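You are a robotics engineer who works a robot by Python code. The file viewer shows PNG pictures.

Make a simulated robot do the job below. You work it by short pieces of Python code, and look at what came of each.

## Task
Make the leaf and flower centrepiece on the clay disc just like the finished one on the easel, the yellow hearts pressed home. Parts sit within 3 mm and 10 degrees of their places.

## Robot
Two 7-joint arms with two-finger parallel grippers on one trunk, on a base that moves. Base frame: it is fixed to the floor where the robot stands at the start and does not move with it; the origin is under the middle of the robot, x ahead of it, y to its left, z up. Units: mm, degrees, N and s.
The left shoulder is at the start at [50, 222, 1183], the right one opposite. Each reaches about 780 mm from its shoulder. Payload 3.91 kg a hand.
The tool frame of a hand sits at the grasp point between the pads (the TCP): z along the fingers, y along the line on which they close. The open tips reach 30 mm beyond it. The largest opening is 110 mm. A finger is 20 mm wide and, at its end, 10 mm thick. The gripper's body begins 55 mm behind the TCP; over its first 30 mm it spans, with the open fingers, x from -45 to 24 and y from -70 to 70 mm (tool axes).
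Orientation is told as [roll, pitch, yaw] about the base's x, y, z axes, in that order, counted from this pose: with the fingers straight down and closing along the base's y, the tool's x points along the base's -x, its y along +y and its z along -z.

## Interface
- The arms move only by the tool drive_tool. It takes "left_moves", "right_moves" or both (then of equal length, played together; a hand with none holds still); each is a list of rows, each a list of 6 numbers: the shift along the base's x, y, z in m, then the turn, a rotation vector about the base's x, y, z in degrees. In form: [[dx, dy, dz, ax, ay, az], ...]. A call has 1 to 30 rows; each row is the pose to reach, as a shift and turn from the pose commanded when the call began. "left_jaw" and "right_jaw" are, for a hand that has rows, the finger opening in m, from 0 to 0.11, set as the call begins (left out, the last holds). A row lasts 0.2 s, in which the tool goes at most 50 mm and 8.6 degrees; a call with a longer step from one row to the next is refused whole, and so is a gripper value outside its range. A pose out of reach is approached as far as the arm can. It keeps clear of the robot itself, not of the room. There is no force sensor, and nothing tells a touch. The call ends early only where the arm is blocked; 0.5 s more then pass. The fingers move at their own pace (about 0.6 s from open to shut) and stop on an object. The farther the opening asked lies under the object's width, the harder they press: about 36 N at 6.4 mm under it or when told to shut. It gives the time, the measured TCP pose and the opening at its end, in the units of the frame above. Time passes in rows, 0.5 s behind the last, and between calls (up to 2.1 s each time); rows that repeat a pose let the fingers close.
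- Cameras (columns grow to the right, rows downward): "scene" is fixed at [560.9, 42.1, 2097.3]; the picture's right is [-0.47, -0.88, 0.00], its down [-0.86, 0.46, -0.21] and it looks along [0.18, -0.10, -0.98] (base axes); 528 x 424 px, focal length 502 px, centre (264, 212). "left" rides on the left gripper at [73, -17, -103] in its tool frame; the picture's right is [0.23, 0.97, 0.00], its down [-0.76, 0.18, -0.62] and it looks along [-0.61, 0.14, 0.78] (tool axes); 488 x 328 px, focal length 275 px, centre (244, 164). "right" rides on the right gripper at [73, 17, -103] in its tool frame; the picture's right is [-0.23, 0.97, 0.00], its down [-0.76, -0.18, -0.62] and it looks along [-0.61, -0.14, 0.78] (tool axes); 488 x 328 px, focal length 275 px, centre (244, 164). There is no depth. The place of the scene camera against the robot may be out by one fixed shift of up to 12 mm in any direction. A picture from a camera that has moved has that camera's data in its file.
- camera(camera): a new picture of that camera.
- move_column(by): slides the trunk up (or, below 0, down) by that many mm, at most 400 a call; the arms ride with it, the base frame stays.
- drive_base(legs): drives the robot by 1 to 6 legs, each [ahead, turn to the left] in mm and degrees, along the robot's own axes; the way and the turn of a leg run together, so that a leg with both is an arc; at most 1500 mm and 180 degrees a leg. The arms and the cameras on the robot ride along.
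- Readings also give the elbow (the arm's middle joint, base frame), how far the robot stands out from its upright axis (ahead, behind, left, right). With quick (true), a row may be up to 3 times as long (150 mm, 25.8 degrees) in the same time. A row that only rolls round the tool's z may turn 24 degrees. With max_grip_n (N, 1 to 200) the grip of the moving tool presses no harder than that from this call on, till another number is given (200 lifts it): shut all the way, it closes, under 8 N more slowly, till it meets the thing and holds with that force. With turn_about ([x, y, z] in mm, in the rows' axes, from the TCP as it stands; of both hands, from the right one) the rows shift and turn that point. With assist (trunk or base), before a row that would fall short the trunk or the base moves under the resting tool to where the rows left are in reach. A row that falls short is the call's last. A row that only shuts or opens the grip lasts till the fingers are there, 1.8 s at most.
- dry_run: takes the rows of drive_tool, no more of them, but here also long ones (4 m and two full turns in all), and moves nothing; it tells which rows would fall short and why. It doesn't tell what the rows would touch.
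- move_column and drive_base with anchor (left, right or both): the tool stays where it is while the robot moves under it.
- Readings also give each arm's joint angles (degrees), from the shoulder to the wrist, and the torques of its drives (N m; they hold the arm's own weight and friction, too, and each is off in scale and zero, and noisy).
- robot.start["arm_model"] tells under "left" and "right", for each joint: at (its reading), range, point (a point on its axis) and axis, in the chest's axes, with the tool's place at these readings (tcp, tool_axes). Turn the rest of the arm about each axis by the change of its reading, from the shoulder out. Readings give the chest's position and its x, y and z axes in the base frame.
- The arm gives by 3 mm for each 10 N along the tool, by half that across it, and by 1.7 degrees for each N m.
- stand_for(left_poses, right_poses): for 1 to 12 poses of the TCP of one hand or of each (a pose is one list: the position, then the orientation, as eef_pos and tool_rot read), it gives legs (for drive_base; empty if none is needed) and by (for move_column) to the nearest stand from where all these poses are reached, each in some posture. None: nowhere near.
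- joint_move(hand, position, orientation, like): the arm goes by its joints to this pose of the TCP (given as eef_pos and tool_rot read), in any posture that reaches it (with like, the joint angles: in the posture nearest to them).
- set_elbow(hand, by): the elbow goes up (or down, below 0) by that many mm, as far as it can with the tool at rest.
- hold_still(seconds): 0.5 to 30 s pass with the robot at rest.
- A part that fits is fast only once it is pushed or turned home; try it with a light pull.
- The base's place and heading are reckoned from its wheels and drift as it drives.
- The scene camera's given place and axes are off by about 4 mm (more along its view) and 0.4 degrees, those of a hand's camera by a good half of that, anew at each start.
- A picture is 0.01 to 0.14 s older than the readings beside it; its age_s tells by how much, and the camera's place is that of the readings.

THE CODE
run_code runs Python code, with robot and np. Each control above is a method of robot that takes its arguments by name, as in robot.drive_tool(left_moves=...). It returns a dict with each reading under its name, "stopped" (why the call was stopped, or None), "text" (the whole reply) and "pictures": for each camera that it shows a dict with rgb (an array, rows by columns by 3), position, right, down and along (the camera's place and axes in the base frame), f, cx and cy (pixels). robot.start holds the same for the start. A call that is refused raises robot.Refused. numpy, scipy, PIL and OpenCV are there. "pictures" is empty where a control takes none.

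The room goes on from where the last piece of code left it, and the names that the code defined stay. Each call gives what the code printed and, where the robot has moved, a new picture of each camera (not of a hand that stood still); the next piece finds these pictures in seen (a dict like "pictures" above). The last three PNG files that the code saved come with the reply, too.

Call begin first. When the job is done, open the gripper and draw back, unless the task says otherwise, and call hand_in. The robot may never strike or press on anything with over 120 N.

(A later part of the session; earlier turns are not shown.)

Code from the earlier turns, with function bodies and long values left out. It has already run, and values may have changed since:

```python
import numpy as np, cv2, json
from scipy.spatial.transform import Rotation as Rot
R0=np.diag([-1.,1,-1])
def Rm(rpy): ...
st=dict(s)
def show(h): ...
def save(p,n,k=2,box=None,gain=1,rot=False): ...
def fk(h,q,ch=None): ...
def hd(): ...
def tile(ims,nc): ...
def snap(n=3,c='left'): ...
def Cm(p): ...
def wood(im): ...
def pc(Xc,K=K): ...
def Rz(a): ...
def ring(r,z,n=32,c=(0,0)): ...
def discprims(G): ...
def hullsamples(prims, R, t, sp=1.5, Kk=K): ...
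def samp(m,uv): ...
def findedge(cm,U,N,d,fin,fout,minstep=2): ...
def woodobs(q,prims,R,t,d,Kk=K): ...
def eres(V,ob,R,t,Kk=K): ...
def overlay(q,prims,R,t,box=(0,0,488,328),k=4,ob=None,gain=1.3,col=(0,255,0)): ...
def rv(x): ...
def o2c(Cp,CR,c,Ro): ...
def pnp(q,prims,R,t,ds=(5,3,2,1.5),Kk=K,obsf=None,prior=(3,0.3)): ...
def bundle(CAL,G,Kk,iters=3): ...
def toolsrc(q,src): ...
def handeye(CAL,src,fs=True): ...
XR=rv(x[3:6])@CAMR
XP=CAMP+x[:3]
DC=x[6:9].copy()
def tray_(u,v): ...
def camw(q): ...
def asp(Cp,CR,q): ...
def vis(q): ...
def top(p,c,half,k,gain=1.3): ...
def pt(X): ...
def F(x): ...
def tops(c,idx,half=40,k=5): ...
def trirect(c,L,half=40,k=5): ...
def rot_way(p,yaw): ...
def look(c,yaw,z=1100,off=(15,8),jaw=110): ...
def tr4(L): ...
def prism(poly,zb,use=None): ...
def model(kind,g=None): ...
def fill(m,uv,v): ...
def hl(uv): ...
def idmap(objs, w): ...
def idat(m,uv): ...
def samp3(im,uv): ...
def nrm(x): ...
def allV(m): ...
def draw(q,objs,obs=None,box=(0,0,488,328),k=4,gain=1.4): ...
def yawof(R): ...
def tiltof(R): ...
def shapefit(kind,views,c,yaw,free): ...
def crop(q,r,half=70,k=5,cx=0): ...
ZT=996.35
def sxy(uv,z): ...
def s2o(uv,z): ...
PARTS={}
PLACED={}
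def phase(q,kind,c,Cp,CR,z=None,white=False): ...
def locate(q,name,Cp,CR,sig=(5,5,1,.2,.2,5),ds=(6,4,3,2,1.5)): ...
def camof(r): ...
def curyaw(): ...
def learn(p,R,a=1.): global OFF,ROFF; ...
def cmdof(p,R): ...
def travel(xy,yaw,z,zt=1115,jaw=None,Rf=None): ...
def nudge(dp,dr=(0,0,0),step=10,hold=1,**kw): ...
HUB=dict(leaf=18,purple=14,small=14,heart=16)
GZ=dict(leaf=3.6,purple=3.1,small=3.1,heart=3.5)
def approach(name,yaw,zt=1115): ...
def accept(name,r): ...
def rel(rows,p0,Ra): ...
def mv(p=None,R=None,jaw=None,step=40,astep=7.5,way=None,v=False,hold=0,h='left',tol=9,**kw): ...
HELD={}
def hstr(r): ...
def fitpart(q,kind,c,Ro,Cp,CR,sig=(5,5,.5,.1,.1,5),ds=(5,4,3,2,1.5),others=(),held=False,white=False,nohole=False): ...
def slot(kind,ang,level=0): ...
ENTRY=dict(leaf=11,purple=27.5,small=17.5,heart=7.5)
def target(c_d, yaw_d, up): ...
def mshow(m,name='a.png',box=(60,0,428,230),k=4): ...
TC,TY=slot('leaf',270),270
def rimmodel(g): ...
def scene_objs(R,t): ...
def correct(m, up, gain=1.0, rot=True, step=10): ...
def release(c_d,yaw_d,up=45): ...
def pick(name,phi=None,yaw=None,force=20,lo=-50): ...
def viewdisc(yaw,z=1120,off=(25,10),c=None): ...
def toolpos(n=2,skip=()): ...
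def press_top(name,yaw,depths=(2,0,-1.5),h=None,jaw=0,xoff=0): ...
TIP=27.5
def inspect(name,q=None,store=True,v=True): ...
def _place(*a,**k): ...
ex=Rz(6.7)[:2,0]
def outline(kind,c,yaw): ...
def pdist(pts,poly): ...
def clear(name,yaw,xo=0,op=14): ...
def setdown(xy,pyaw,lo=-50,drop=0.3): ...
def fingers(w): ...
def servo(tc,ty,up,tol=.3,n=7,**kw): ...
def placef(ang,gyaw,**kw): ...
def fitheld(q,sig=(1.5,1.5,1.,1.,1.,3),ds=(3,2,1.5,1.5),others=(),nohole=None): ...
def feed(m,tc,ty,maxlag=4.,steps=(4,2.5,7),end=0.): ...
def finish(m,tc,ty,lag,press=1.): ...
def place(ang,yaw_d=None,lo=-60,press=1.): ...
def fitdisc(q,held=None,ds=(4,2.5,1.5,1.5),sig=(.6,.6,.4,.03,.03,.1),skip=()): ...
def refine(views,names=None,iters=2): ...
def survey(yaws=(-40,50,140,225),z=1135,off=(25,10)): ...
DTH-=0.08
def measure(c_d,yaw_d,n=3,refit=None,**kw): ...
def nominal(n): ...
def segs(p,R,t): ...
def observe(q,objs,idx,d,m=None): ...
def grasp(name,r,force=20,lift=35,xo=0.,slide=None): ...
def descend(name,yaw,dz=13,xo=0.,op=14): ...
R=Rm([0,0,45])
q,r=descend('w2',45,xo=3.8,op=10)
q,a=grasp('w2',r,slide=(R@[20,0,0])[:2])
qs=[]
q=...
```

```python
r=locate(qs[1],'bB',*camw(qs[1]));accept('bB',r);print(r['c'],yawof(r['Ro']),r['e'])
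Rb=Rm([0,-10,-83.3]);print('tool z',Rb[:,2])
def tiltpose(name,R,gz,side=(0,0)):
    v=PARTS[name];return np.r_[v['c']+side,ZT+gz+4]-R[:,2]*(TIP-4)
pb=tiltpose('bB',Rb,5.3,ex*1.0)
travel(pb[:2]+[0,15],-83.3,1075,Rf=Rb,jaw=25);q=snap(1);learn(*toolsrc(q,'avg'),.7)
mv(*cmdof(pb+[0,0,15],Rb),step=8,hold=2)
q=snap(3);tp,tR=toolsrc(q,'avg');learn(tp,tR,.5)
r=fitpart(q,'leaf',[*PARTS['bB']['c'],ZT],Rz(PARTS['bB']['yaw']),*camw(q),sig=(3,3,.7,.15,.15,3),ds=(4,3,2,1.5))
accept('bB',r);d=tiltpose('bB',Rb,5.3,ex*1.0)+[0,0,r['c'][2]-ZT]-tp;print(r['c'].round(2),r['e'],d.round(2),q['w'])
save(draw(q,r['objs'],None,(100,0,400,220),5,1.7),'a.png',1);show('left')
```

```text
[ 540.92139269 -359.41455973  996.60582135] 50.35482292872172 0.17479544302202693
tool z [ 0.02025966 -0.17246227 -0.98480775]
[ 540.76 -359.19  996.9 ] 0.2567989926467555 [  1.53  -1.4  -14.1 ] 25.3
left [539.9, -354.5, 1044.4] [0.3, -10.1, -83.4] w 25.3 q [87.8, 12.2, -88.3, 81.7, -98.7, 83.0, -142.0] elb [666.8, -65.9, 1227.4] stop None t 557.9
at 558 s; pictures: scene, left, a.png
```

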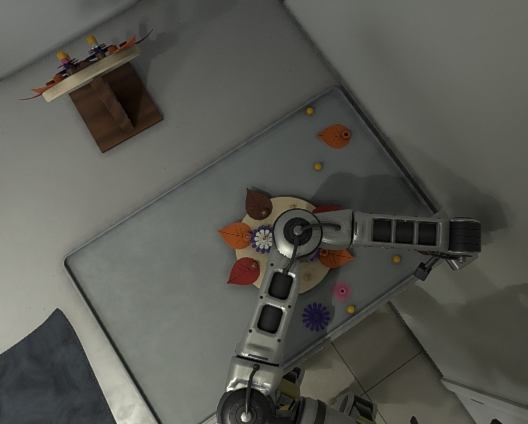

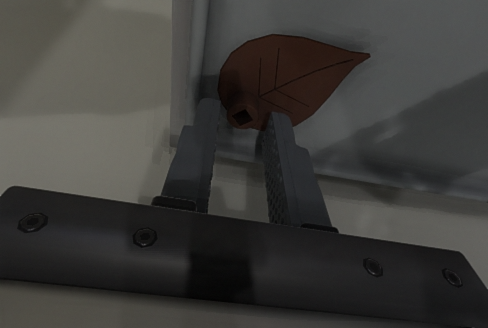

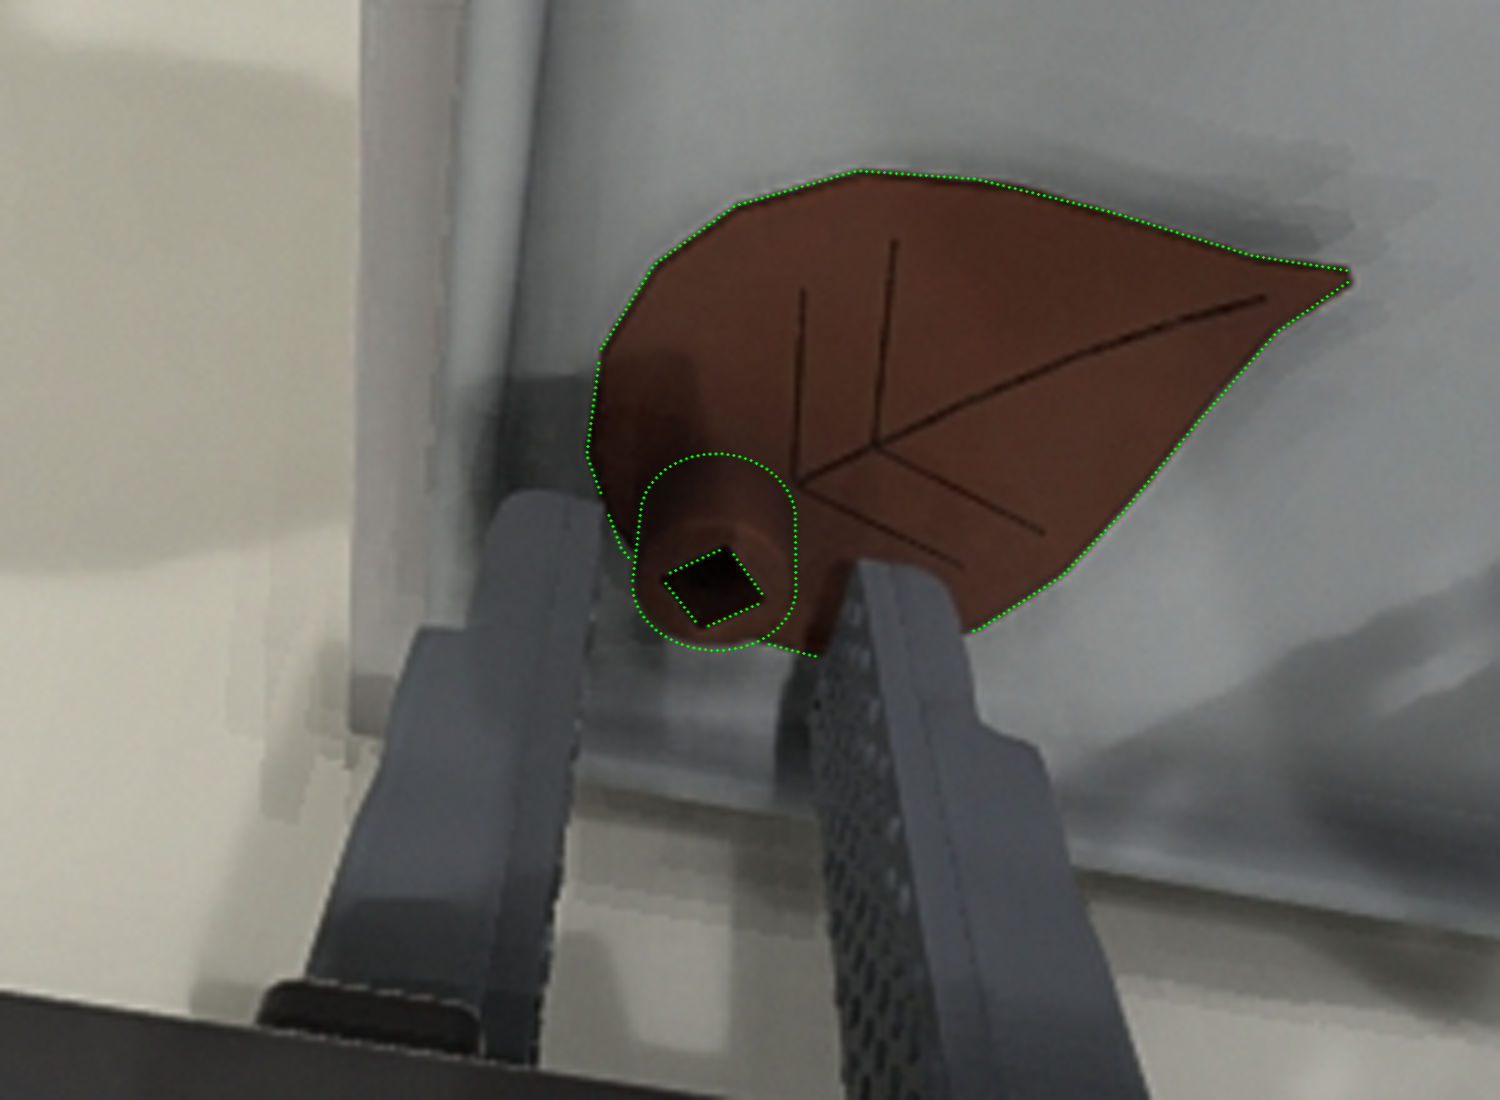

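```python
def relfit(name,q,c,Ro,sig=(3,3,1.5,.15,.15,2)):
    return fitpart(q,PARTS[name]['kind'],c,Ro,XP,XR,sig=sig,ds=(4,3,2,1.5),held=True)
cg=tR.T@(r['c']-tp-d);Rg=tR.T@r['Ro'];up=tR.T@np.array([0,0,1.])
nudge(np.r_[d[:2],-3],step=3);nudge([0,0,-5.5],step=2);rem=-d[2]-8.5
q=snap(2);a=relfit('bB',q,cg-up*rem,Rg);e=tR@(a['c']-(cg-up*rem));print('stage1 part minus expected',e.round(2))
assert e[2]>-2 and abs(e[0])<2
nudge([e[0]*.5,e[1]*.5,-rem+e[2]],step=2)
q=snap(2);a=relfit('bB',q,cg,Rg);e=tR@(a['c']-cg);print('stage2',e.round(2),hstr(a))
assert e[2]>-2
HELD.clear();HELD.update(name='bB',kind='leaf',c=a['c']*[1,0,1],Ro=a['Ro'])
mv(jaw=0,hold=6,max_grip_n=20);nudge([2,3,18],step=8,hold=0);nudge([10,25,25],step=20)
q=snap(3);a=fitheld(q);print(hstr(a),q['w']);HELD.update(c=a['c'],Ro=a['Ro']);save(crop(q,a,100,6,15),'a.png',1)
```

```text
stage1 part minus expected [-0.66 -0.14 -0.7 ]
stage2 [-0.84  0.86  0.26] c [ 2.57 -1.86 32.22] tilt [10.06  0.38] yaw 133.29 n 301 e 0.25
c [ 2.48  0.1  31.25] tilt [10.78  0.15] yaw 135.09 n 262 e 0.24 16.8
at 564 s; pictures: scene, left, a.png
```

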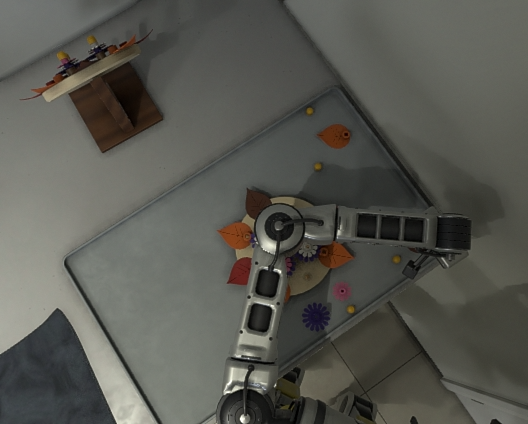

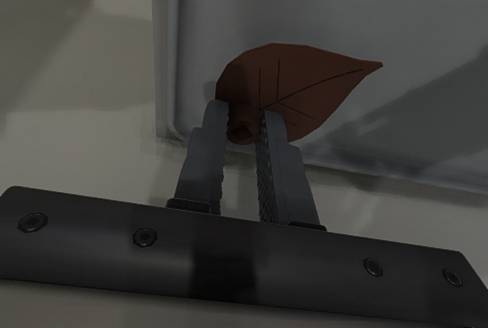

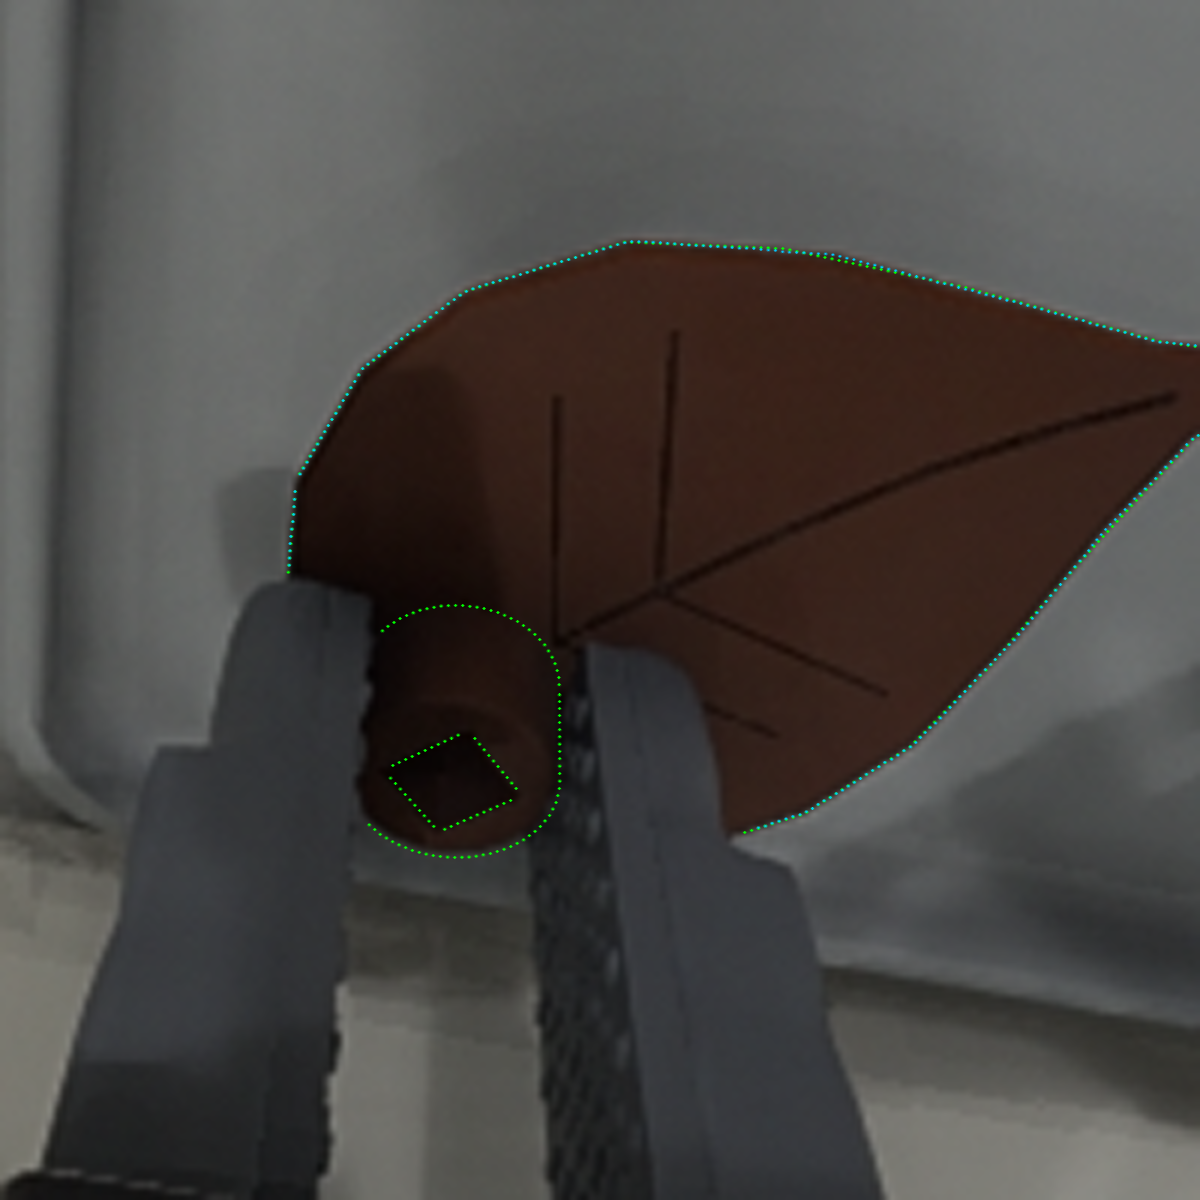

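```python
def release(c_d,yaw_d,up=None):
    name=HELD['name'];k=HELD['kind'];up=up or max(45,62-c_d[2])
    mv(jaw=HUB[k]+7,hold=3)
    nudge([0,0,12],step=6,hold=0);nudge([0,0,up-12],step=20,hold=0)
    PLACED[name]=dict(kind=k,c=np.array(c_d,float),Ro=Rz(yaw_d),tc=np.array(c_d,float),ty=yaw_d);HELD.clear()
nudge([30,90,45],step=30,hold=0)
place(180)
```

```text
err [ 1.81 -1.   19.85] [ 1.5 -2.4 -1. ] | disc 876 e 0.27 [ 0.2  0.6 -0.1] | c [ 2.27 -0.29 30.15] tilt [8.39 0.47] yaw 134.14 n 173 e 0.32
 err [-0.31 -0.26 12.95] [-1.1  2.1  0.9] | disc 796 e 0.34 [ 0.  -0.   0.2] | c [ 2.43  0.05 31.28] tilt [10.31 -0.46] yaw 134.95 n 171 e 0.38
 err [ 0.02 -0.08 11.79] [-0.2  0.  -0. ] | disc 826 e 0.27 [ 0.5 -0.5 -0.2] | c [ 2.55 -0.   30.99] tilt [10.57 -0.23] yaw 134.93 n 176 e 0.35
 err [-0.47  0.06  7.97] [-0.4  0.4  0.2] | disc 784 e 0.28 [0.3 0.5 0.4] | c [ 2.55  0.06 31.25] tilt [10.89 -0.55] yaw 135.09 n 182 e 0.35
 err [-0.26  0.14  5.91] [-0.5  0.4  0.5] | disc 756 e 0.28 [ 0.8 -0.3  0.6] | c [ 2.5   0.09 31.18] tilt [10.96 -0.48] yaw 135.36 n 179 e 0.37
 err [ 0.07 -0.14 -0.58] [-0.3  0.5  0.3] | disc 692 e 0.28 [-1.   0.7 -0.6] | c [ 2.49  0.13 31.35] tilt [10.97 -0.47] yaw 135.21 n 172 e 0.27
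bB seat err [ 0.08  0.08 -0.85] tilt [ 0.75 -0.01] yaw err -0.03 n 196 e 0.31 disc 1188 [-0.5  1.1 -0.2  0.   0.   0. ]
at 579 s; pictures: scene, left, b.png, c.png
```

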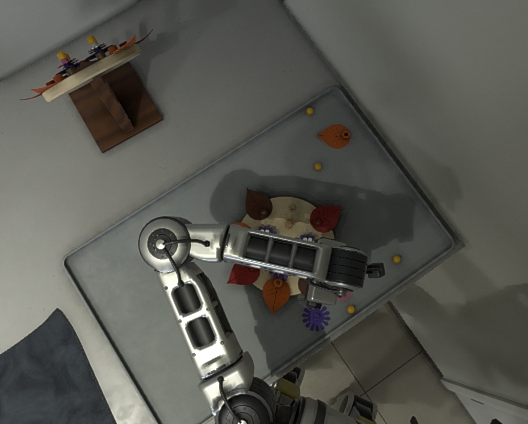

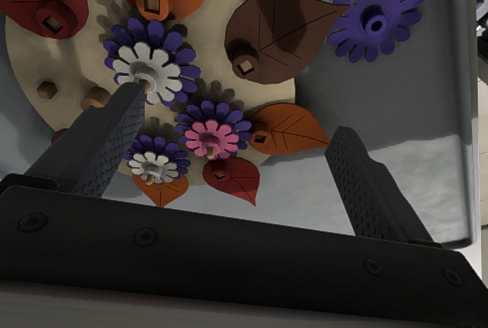

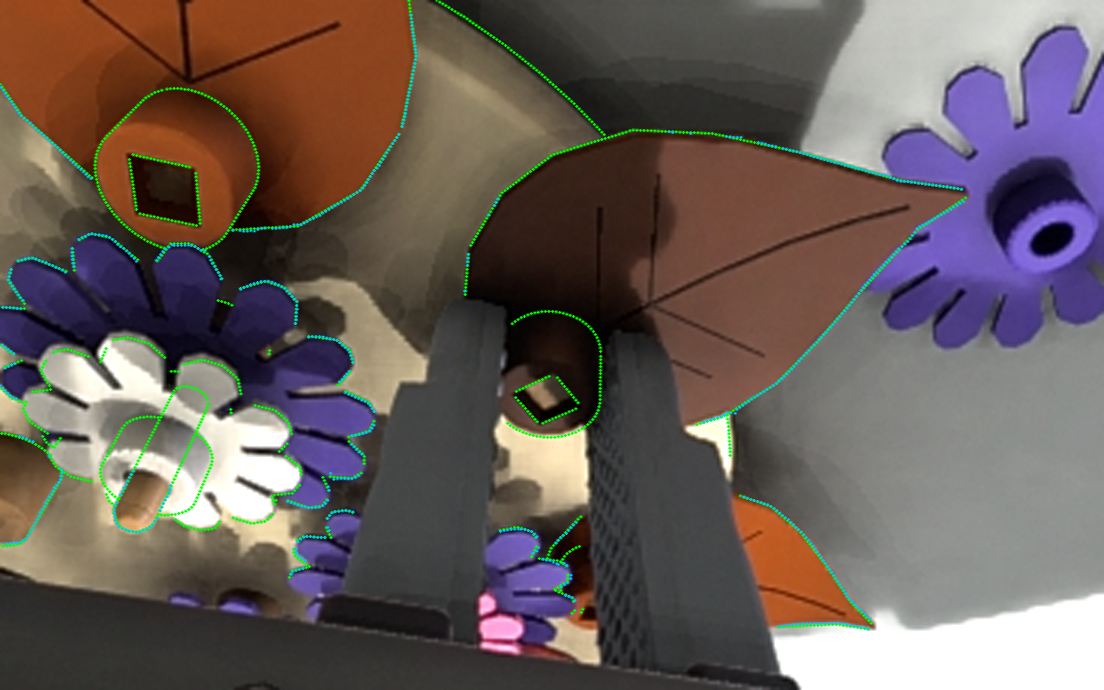

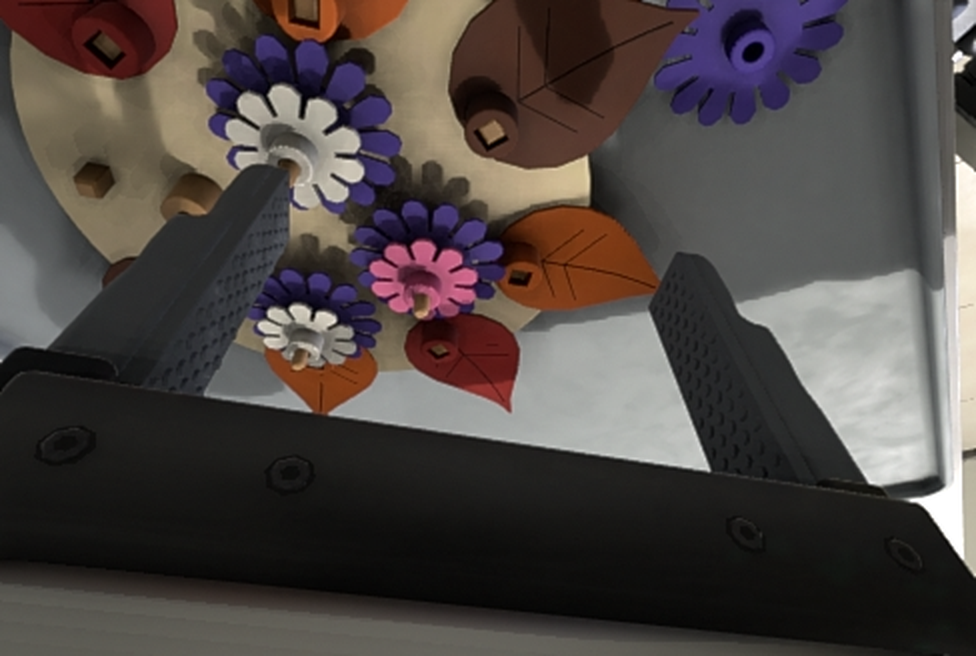

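```python
nominal('bB')
def locate(q,name,Cp,CR,sig=(5,5,1,.2,.2,5),ds=(6,4,3,2,1.5)):
    v=PARTS[name];k=v['kind'];c=v['c'];y=v['yaw'];wh=name[0]=='w'
    if k in('purple','small'): y=phase(q,k,c,Cp,CR,white=wh)
    if k=='heart': sig=(5,5,.1,.05,.05,.01)
    return fitpart(q,k,[*c[:2],ZT],Rz(y),Cp,CR,sig=sig,white=wh,ds=ds)
def align(ang,gyaw):
    tc=slot('heart',ang);ty=gyaw+yawof(R0@HELD['Ro'])-DTH;E=ENTRY['heart'];globals().update(TC=tc,TY=ty)
    p,R=target(tc,ty,E+9);travel(p,gyaw,p[2],Rf=R)
    m=measure(tc,ty);learn(m['d']['p'],m['d']['R'])
    if m['d']['e']>.45 or np.linalg.norm(m['e'][:2])>4: mshow(m);raise RuntimeError('disc fit doubtful')
    correct(m,E+1.5,gain=.8);return servo(tc,ty,E+1.5)
print(clear('y2',6.7))
q,a=pick('y2',yaw=6.7,force=30);save(crop(q,a,50,10),'b.png',1)
m=align(225,60);mshow(m,box=(130,30,360,200),k=6)
```

```text
{}
y2 hover [ 549.  -265.7  996.4] 0.0 69 0.1
y2 low [ 548.27 -266.94  996.36] 0.0 81 0.1 to go [  0.71  -0.08 -12.34]
 open   c [ 0.91 -0.71 31.14] tilt [ 0.04 -0.16] yaw -6.63 n 88 e 0.18
 lifted c [ 0.39  0.01 30.92] tilt [ 0.04 -0.14] yaw -6.63 n 64 e 0.21 w 15.1
 err [-0.19  1.38 18.43] [0.  0.2 0.2] | disc 1394 e 0.27 [0.5 0.2 0.7] | c [ 0.4   0.12 30.96] tilt [ 0.04 -0.14] yaw -6.63 n 54 e 0.48
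 err [-0.25  0.4   8.48] [ 0.  -0.3 -0.2] | disc 1387 e 0.33 [-0.3  0.4 -1.1] | c [ 0.36  0.04 31.16] tilt [ 0.03 -0.13] yaw -6.63 n 63 e 0.29
 err [-0.03  0.35  9.07] [-0.  -0.3 -0.3] | disc 1395 e 0.27 [-0.1  0.7 -1. ] | c [ 0.36  0.04 31.13] tilt [ 0.03 -0.13] yaw -6.63 n 62 e 0.25
 err [-0.02  0.18  9.23] [-0.  -0.3 -0.3] | disc 1383 e 0.26 [ 1.  -0.4 -0.5] | c [ 0.37  0.06 31.12] tilt [ 0.03 -0.13] yaw -6.63 n 63 e 0.27
at 592 s; pictures: scene, left, b.png, a.png
```

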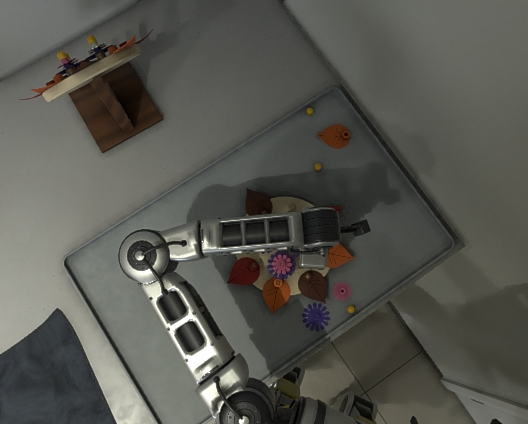

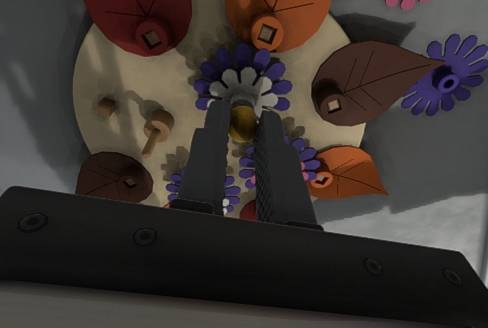

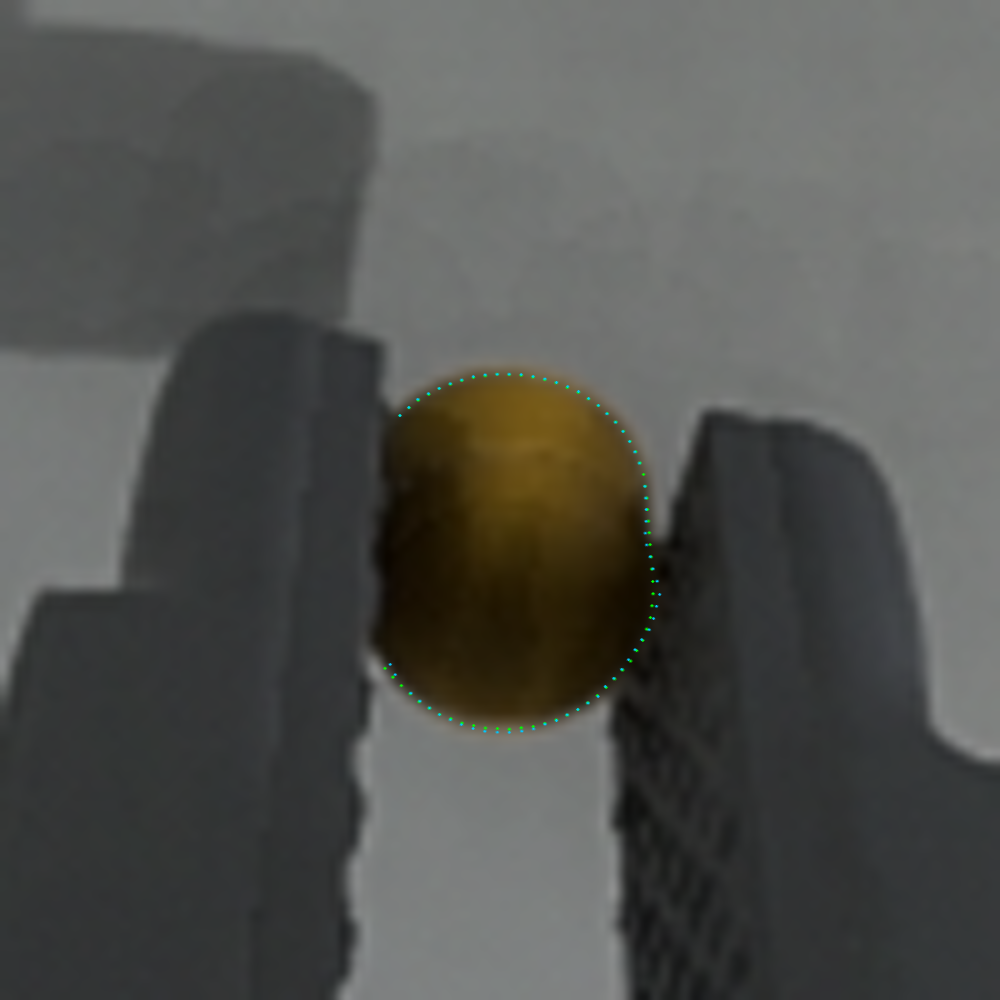

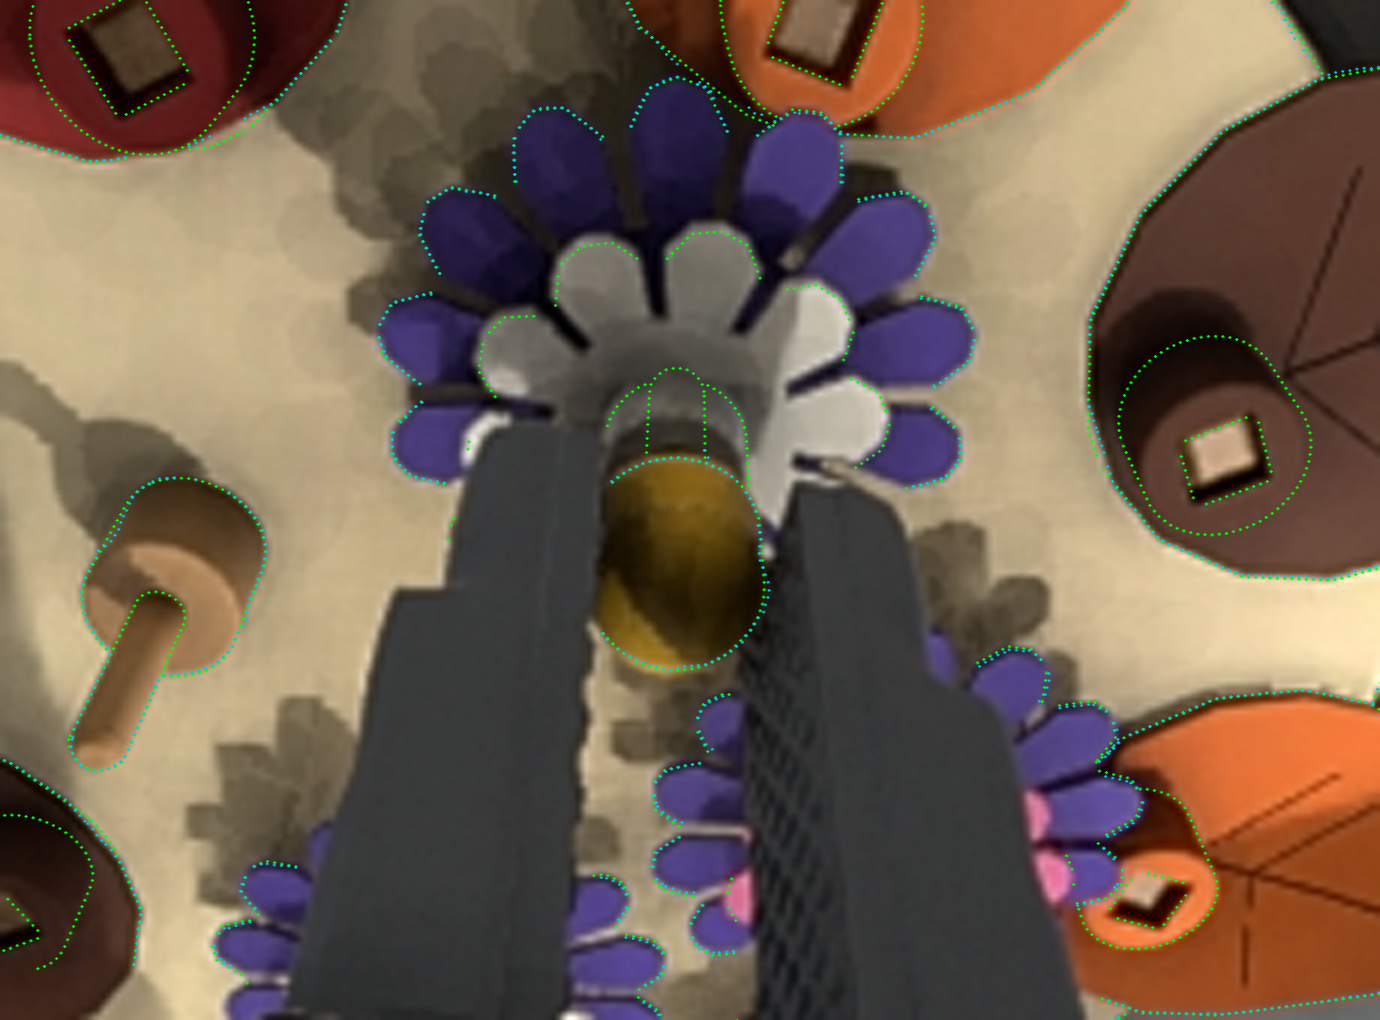

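```python
VERB=False
def pushlog(m,maxlag=6,step=1.5,n=14):
    z0=m['e'][2];fed=0;c0=m['a']['c'][2]
    for i in range(n):
        nudge([0,0,-step],step=.75,tol=14);fed+=step;m=measure(TC,TY,n=2);lag=fed-(z0-m['e'][2]);slip=c0-m['a']['c'][2]
        print('fed %.1f z %.2f lag %.2f slip %.2f'%(fed,m['e'][2],lag,slip),m['e'][:2].round(2),m['er'][:2].round(1),st['left_joint torques'][:4])
        if lag>maxlag or slip>2.5: break
    return m,lag
m,lag=pushlog(m,5);mshow(m,box=(130,30,360,200),k=6)
```

```text
fed 1.5 z 7.75 lag 0.02 slip -0.04 [ 0.96 -0.37] [-0.  -0.3] [9.7, -0.89, 5.18, 0.13]
fed 3.0 z 7.17 lag 0.94 slip -0.10 [-0.07  0.16] [-0.1 -0.3] [9.9, -0.79, 5.21, -0.53]
fed 4.5 z 4.81 lag 0.08 slip -0.10 [-0.01  0.06] [-0.1 -0.2] [10.46, -1.05, 5.07, -0.28]
fed 6.0 z 2.87 lag -0.37 slip -0.07 [0.1  0.01] [-0.1 -0.3] [9.93, -0.17, 4.96, 0.24]
fed 7.5 z 2.23 lag 0.50 slip -0.01 [ 0.45 -0.01] [ 0.  -0.1] [10.22, -1.09, 5.12, -0.67]
fed 9.0 z 0.54 lag 0.31 slip 0.10 [0.25 0.04] [ 0.  -0.3] [9.72, -0.95, 5.03, -0.01]
fed 10.5 z -0.67 lag 0.60 slip 0.27 [0.07 0.05] [-0.  -0.3] [9.1, -1.4, 4.59, -0.18]
fed 12.0 z -0.77 lag 1.99 slip 0.27 [-0.06  0.1 ] [-0.1 -0.3] [9.29, -1.49, 3.72, 0.05]
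fed 13.5 z -0.78 lag 3.49 slip 0.28 [-0.05  0.08] [-0.2 -0.3] [7.43, -1.57, 2.89, 0.06]
fed 15.0 z -0.81 lag 4.96 slip 0.38 [0.11 0.06] [-0.1 -0.2] [7.75, -1.92, 2.73, -0.49]
fed 16.5 z -0.88 lag 6.39 slip 0.46 [0.19 0.08] [-0.1 -0.3] [5.43, -1.59, 1.45, -0.05]
at 600 s; pictures: scene, left, a.png
```

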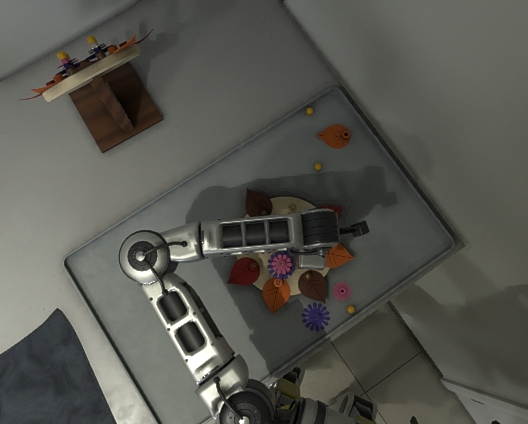

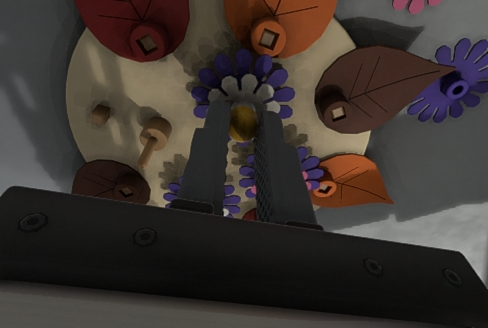

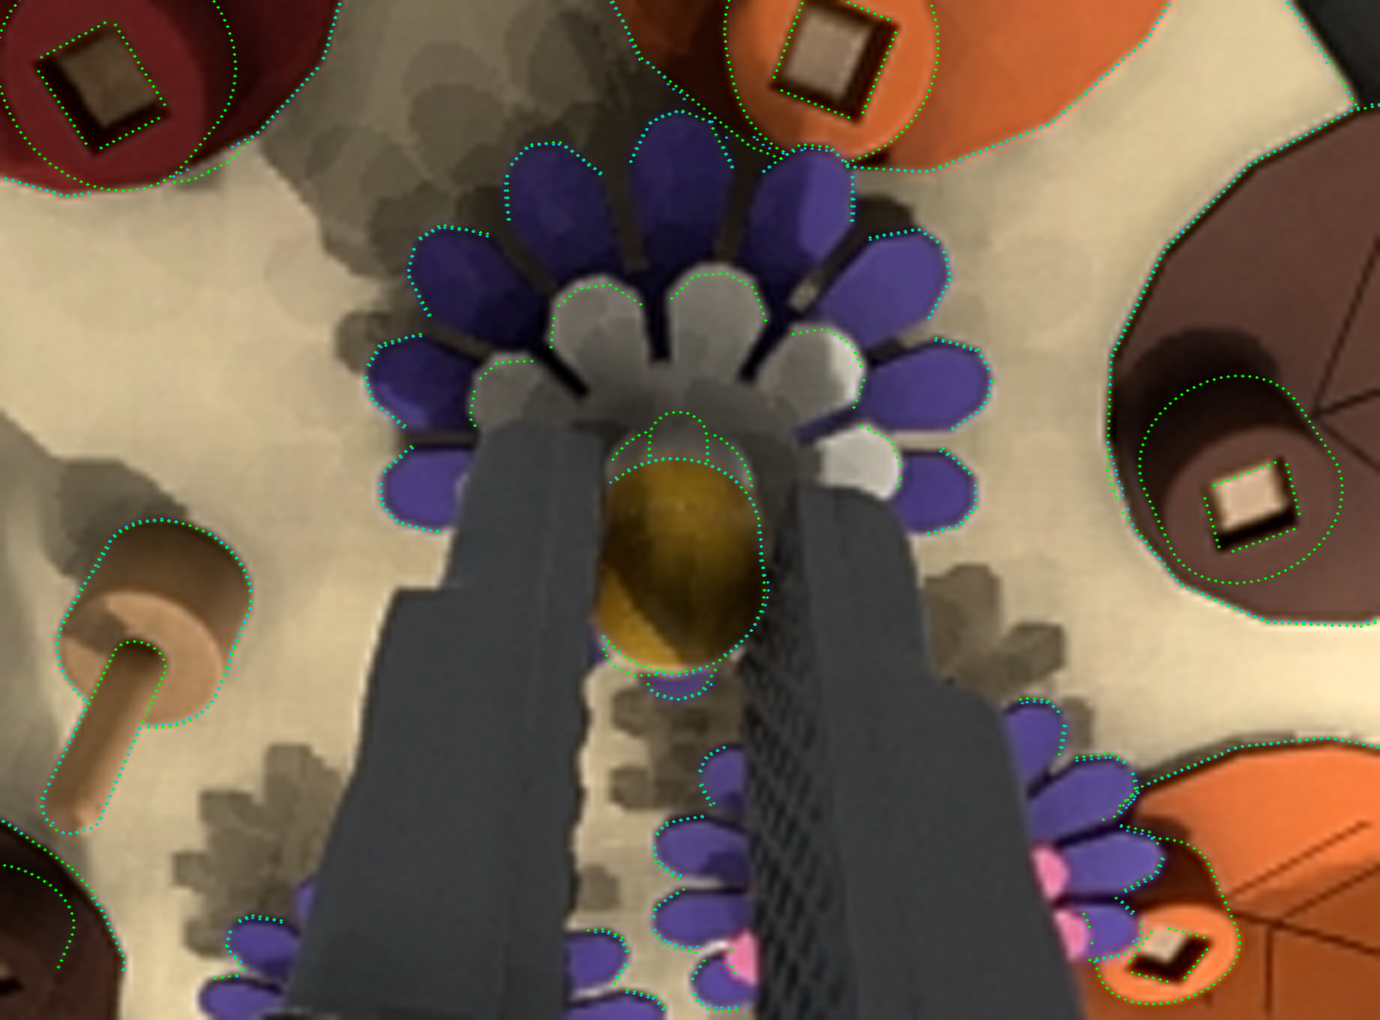

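```python
def pulltest(m,lag,upto=2.5):
    zc=m['e'][2]-lag;c0=m['a']['c'][2]
    nudge([0,0,lag-1],step=1.5,tol=14);zc+=lag-1
    while zc<m['e'][2]+upto-.1:
        nudge([0,0,1.15],step=.6,tol=14);zc+=1.15;mm=measure(TC,TY,n=2)
        print('cmd %.1f z %.2f slip %.2f'%(zc,mm['e'][2],c0-mm['a']['c'][2]),st['left_joint torques'][:4])
        if mm['e'][2]>m['e'][2]+1.5: break
    return mm,zc
mm,zc=pulltest(m,lag,2.4)
```

```text
cmd -0.7 z -0.53 slip 0.13 [10.2, -1.58, 5.02, -0.01]
cmd 0.4 z -0.56 slip 0.06 [11.16, -1.51, 5.74, -0.32]
cmd 1.6 z -0.55 slip 0.02 [12.12, -1.14, 6.73, -0.54]
at 604 s; pictures: scene
```

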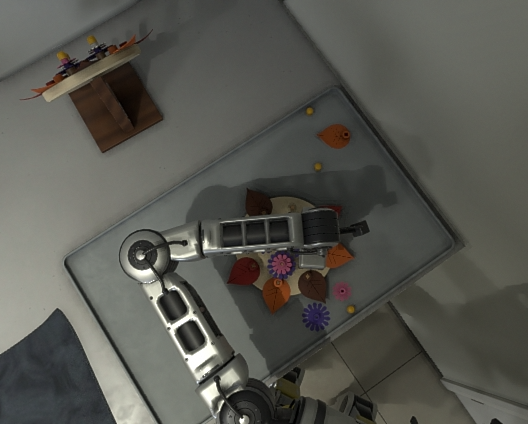

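```python
nudge([0,0,1.2],step=.6,tol=14);zc+=1.2;mm=measure(TC,TY,n=2);print(zc,mm['e'].round(2),mm['d']['x'].round(2),st['left_joint torques'][:4],mm['a']['c'])
nudge([0,0,-(zc+.6)-5],step=1,tol=14,hold=2);mm=measure(TC,TY,n=2);print(mm['e'].round(2),mm['d']['x'].round(2),st['left_joint torques'][:4])
nudge([0,0,4],step=1.5,tol=14)
release(TC,TY);mv(jaw=100,hold=2)
q=snap(3);d=fitdisc(q);save(draw(q,d['objs'],None,(130,0,360,170),6),'a.png',1)
```

```text
2.769622472061564 [ 0.32 -0.24  2.05] [ 0.58  0.74 -0.38  0.01 -0.01  0.07] [10.18, -1.57, 5.11, 0.15] [ 0.43315784  0.04559032 30.89199536]
[ 0.2  -0.28 -1.08] [ 0.46  0.31 -0.64  0.01 -0.01  0.01] [6.76, -1.8, 2.38, 0.4]
at 612 s; pictures: scene, left, a.png
```

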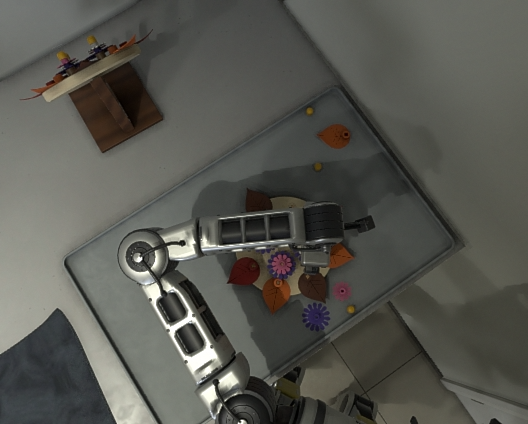

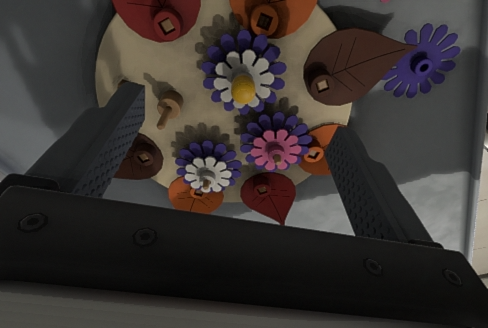

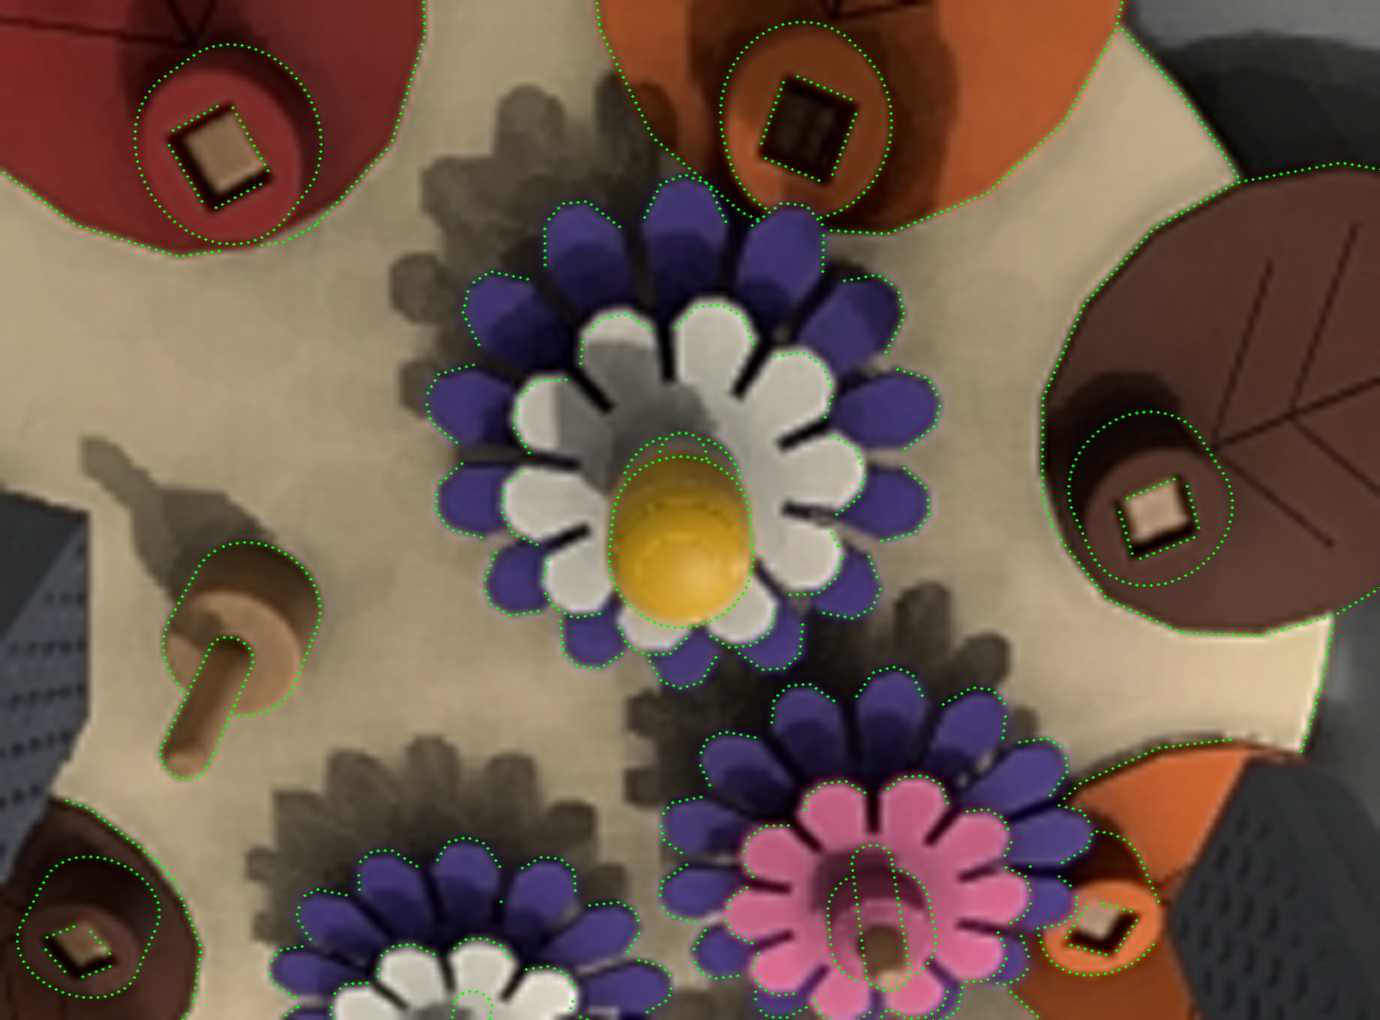

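```python
def toolz(n=2,skip=(),held=None):
    q=snap(n);d=fitdisc(q,skip=skip,held=held);return d['p'][2]
def regrip(name,gyaw):
    P=PLACED[name];R=Rm([0,0,gyaw]);c=DC+Rz(DTH)@P['tc']+[0,0,3.2+TIP]
    travel(c,gyaw,c[2]+22,jaw=26);q,d=toolpos(skip=(name,));learn(d['p'],d['R'])
    mv(*cmdof(c+[0,0,4],R),step=6,hold=1);q,d=toolpos(skip=(name,));nudge((c-d['p'])*[.6,.6,1],step=2)
    q,d=toolpos(skip=(name,));cw=DC+Rz(DTH)@P['tc']
    HELD.clear();HELD.update(name=name,kind='heart',c=d['R'].T@(cw-d['p'])*[1,0,1],Ro=R0.copy());print('regrip',(d['R'].T@(cw-d['p'])).round(2))
    globals().update(TC=P['tc'],TY=gyaw-DTH);del PLACED[name]
    mv(jaw=0,hold=6,max_grip_n=30)
def presshome(over=7.,pull=2.0):
    m0=measure(TC,TY,n=2);t0=np.array(st['left_joint torques'][:4])
    nudge([0,0,-over],step=1.2,tol=14,hold=3);m1=measure(TC,TY,n=2);t1=np.array(st['left_joint torques'][:4])
    lag=over-(m0['e'][2]-m1['e'][2])
    nudge([0,0,lag-.3],step=1.5,tol=14);m2=measure(TC,TY,n=2);t2=np.array(st['left_joint torques'][:4])
    nudge([0,0,pull],step=.7,tol=14,hold=2);m3=measure(TC,TY,n=2);t3=np.array(st['left_joint torques'][:4])
    print('z: start %.2f pressed %.2f (lag %.1f) eased %.2f pulled %.2f'%(m0['e'][2],m1['e'][2],lag,m2['e'][2],m3['e'][2]),'| slip',round(m0['a']['c'][2]-m3['a']['c'][2],2),'| dtq press',(t1-t0).round(1),'pull',(t3-t2).round(1))
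    nudge([0,0,-pull-6],step=1.2,tol=14,hold=2);m4=measure(TC,TY,n=2);nudge([0,0,5.5],step=1.5,tol=14);print('   final pressed z %.2f'%m4['e'][2])
    return m3['e'][2]-m2['e'][2]
# control in free air
for k in range(2):
    nudge([0,0,-7],step=1.2);nudge([0,0,6.7],step=1.5);za=toolz();ta=np.array(st['left_joint torques'][:4]);nudge([0,0,2],step=.7,hold=2);print('free air rise',round(toolz()-za,2),(np.array(st['left_joint torques'][:4])-ta).round(1))
regrip('y2',60);presshome();release(TC,TY);mv(jaw=100,hold=2)
```

```text
free air rise 2.67 [ 0.   0.1 -0.2 -0.2]
free air rise 3.36 [-0.3 -0.2 -0.4 -0. ]
regrip [ 0.52  0.95 31.29]
z: start -0.55 pressed -0.61 (lag 6.9) eased -0.59 pulled 1.78 | slip -0.0 | dtq press [-4.4 -0.7 -3.6  0.2] pull [ 0.9 -0.6  0.6 -0.6]
   final pressed z -0.89
at 637 s; pictures: scene
```

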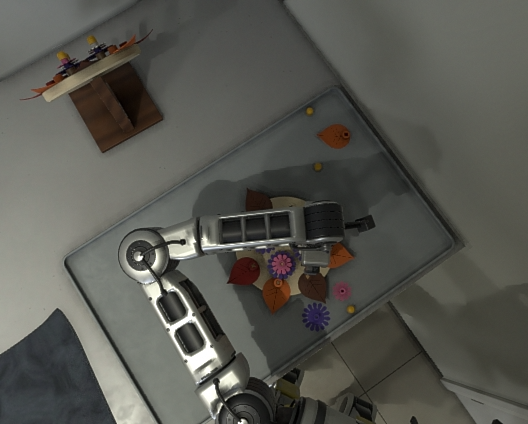

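```python
def Jz():
    q=np.array(st['left_joint angles']);p0=fk('left',q)[0];J=[]
    for i in range(7): dq=np.zeros(7);dq[i]=.1;J.append((fk('left',q+dq)[0]-p0)/np.radians(.1)/1000)
    return np.array(J)  # 7x3 m
def force(t0): 
    J=Jz();dt=np.array(st['left_joint torques'])-t0
    return np.linalg.lstsq(J[:6],dt[:6],rcond=None)[0]
def profile(seq,t0):
    zc=0
    for dz in seq:
        nudge([0,0,dz],step=max(.3,abs(dz)/4),tol=16);zc+=dz;m=measure(TC,TY,n=1)
        print('cmd %.1f z %.2f F %s'%(zc,m['e'][2],force(t0).round(1)),m['e'][:2].round(1),'hz %.2f'%m['a']['c'][2])
    return m,zc
regrip('y2',60);T0=np.array(st['left_joint torques']);print(T0)
m,zc=profile([-3,-3,-2,-2,4,3,1.5]+[.5]*9,T0)
```

```text
regrip [ 0.13 -0.49 31.19]
[ 9.9  -1.61  4.81  0.97  0.51  0.17 -0.02]
cmd -3.0 z -0.71 F [ 2.  -2.1 -6.1] [ 0.2 -0.1] hz 31.41
cmd -6.0 z -0.83 F [  3.   -4.3 -13.8] [ 0.2 -0. ] hz 31.21
cmd -8.0 z -1.05 F [  2.2  -4.3 -17.1] [ 0.2 -0.1] hz 31.15
cmd -10.0 z -1.91 F [  2.8  -4.4 -18.5] [ 0.2 -0.2] hz 30.09
cmd -6.0 z -2.22 F [ 1.3 -1.2 -7.7] [ 0.2 -0.2] hz 29.78
cmd -3.0 z -2.18 F [ 2.9 -2.7 -4.7] [ 0.1 -0.2] hz 29.76
cmd -1.5 z -2.21 F [ 2.5 -0.8  0.3] [ 0.1 -0.1] hz 29.82
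cmd -1.0 z -2.16 F [3.5 1.4 1. ] [ 0.1 -0.1] hz 29.71
cmd -0.5 z -2.20 F [2.8 3.6 7.5] [ 0.1 -0.1] hz 29.85
cmd 0.0 z -0.30 F [ 2.8 -1.6 -1.8] [-0.3  0.1] hz 30.13
cmd 0.5 z -1.06 F [ 2.6 -0.7 -0. ] [-0.2  0.2] hz 29.98
cmd 1.0 z -0.01 F [ 2.6 -1.7  0.8] [-0.2  0.2] hz 30.22
cmd 1.5 z 0.82 F [ 2.9 -2.4 -0.3] [-0.2  0.1] hz 30.29
cmd 2.0 z 1.93 F [ 2.7 -2.2  0.3] [-0.2  0.1] hz 30.38
cmd 2.5 z 2.00 F [1.4 0.5 1.2] [-0.4  0.1] hz 30.31
cmd 3.0 z 2.00 F [ 1.1 -0.9  0.3] [-0.4  0.2] hz 30.35
at 658 s; pictures: scene, left
```

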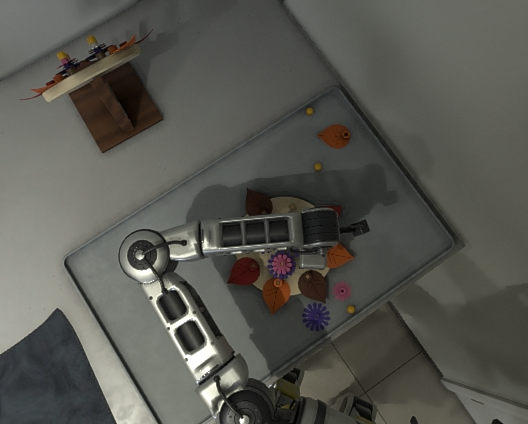

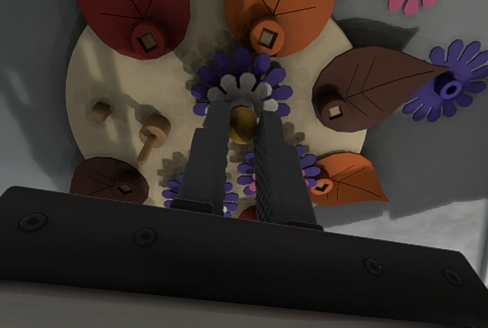

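```python
HELD['c']=np.array([HELD['c'][0],0,30.0])
print('control');m,zc=profile([1.5,-1,-1,.5,.5,.5,.5,-1,-1],T0)
print('push');m,zc=profile([-.5]*13,T0)
```

```text
control
cmd 1.5 z 5.01 F [ 2.8 -2.8  0.5] [-0.5  0.4] hz 30.36
cmd 0.5 z 4.32 F [ 3.3 -1.4  0.1] [-0.4  0.2] hz 30.34
cmd -0.5 z 3.35 F [ 3.  -0.3 -0. ] [-0.2  0.2] hz 30.33
cmd 0.0 z 3.32 F [ 2.7 -0.7  0.7] [-0.2  0.2] hz 30.33
cmd 0.5 z 4.21 F [ 3.8 -2.3  0.3] [-0.2  0.2] hz 30.33
cmd 1.0 z 4.49 F [ 3.2 -0.  -0.2] [0.1 0.7] hz 30.38
cmd 1.5 z 4.60 F [ 2.3 -2.2 -0. ] [0.1 0.7] hz 30.35
cmd 0.5 z 4.57 F [ 3.2 -1.1 -0.1] [0.  0.7] hz 30.34
cmd -0.5 z 3.56 F [ 3.4 -1.7 -0.8] [0.  0.4] hz 30.33
push
cmd -0.5 z 3.25 F [ 2.7 -2.1 -1.4] [0.  0.4] hz 30.32
cmd -1.0 z 2.50 F [ 3.  -1.2  0.1] [-0.   0.4] hz 30.29
cmd -1.5 z 1.42 F [ 3.3 -1.4  0.4] [-0.   0.4] hz 30.24
cmd -2.0 z 1.44 F [ 3.7 -0.4  0.8] [-0.   0.3] hz 30.26
cmd -2.5 z 0.52 F [ 3.1 -1.8 -0.2] [0.  0.3] hz 30.13
cmd -3.0 z -0.17 F [ 2.7 -1.1 -1.1] [0.  0.3] hz 29.98
cmd -3.5 z -0.66 F [ 3.  -1.2  0.5] [-0.   0.4] hz 29.88
cmd -4.0 z -0.62 F [ 3.7 -1.6  0.2] [-0.   0.4] hz 29.87
cmd -4.5 z -0.99 F [ 2.7 -0.7 -0.4] [-0.1  0.2] hz 29.87
cmd -5.0 z -1.03 F [ 3.1 -0.2 -1.2] [-0.1  0.3] hz 29.81
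cmd -5.5 z -1.11 F [ 3.7 -2.2 -5.5] [-0.   0.2] hz 29.79
cmd -6.0 z -1.06 F [ 4.1 -2.4 -5. ] [-0.   0.2] hz 29.73
cmd -6.5 z -1.03 F [ 2.7 -1.2 -4.9] [-0.   0.2] hz 29.82
at 675 s; pictures: scene, left
```

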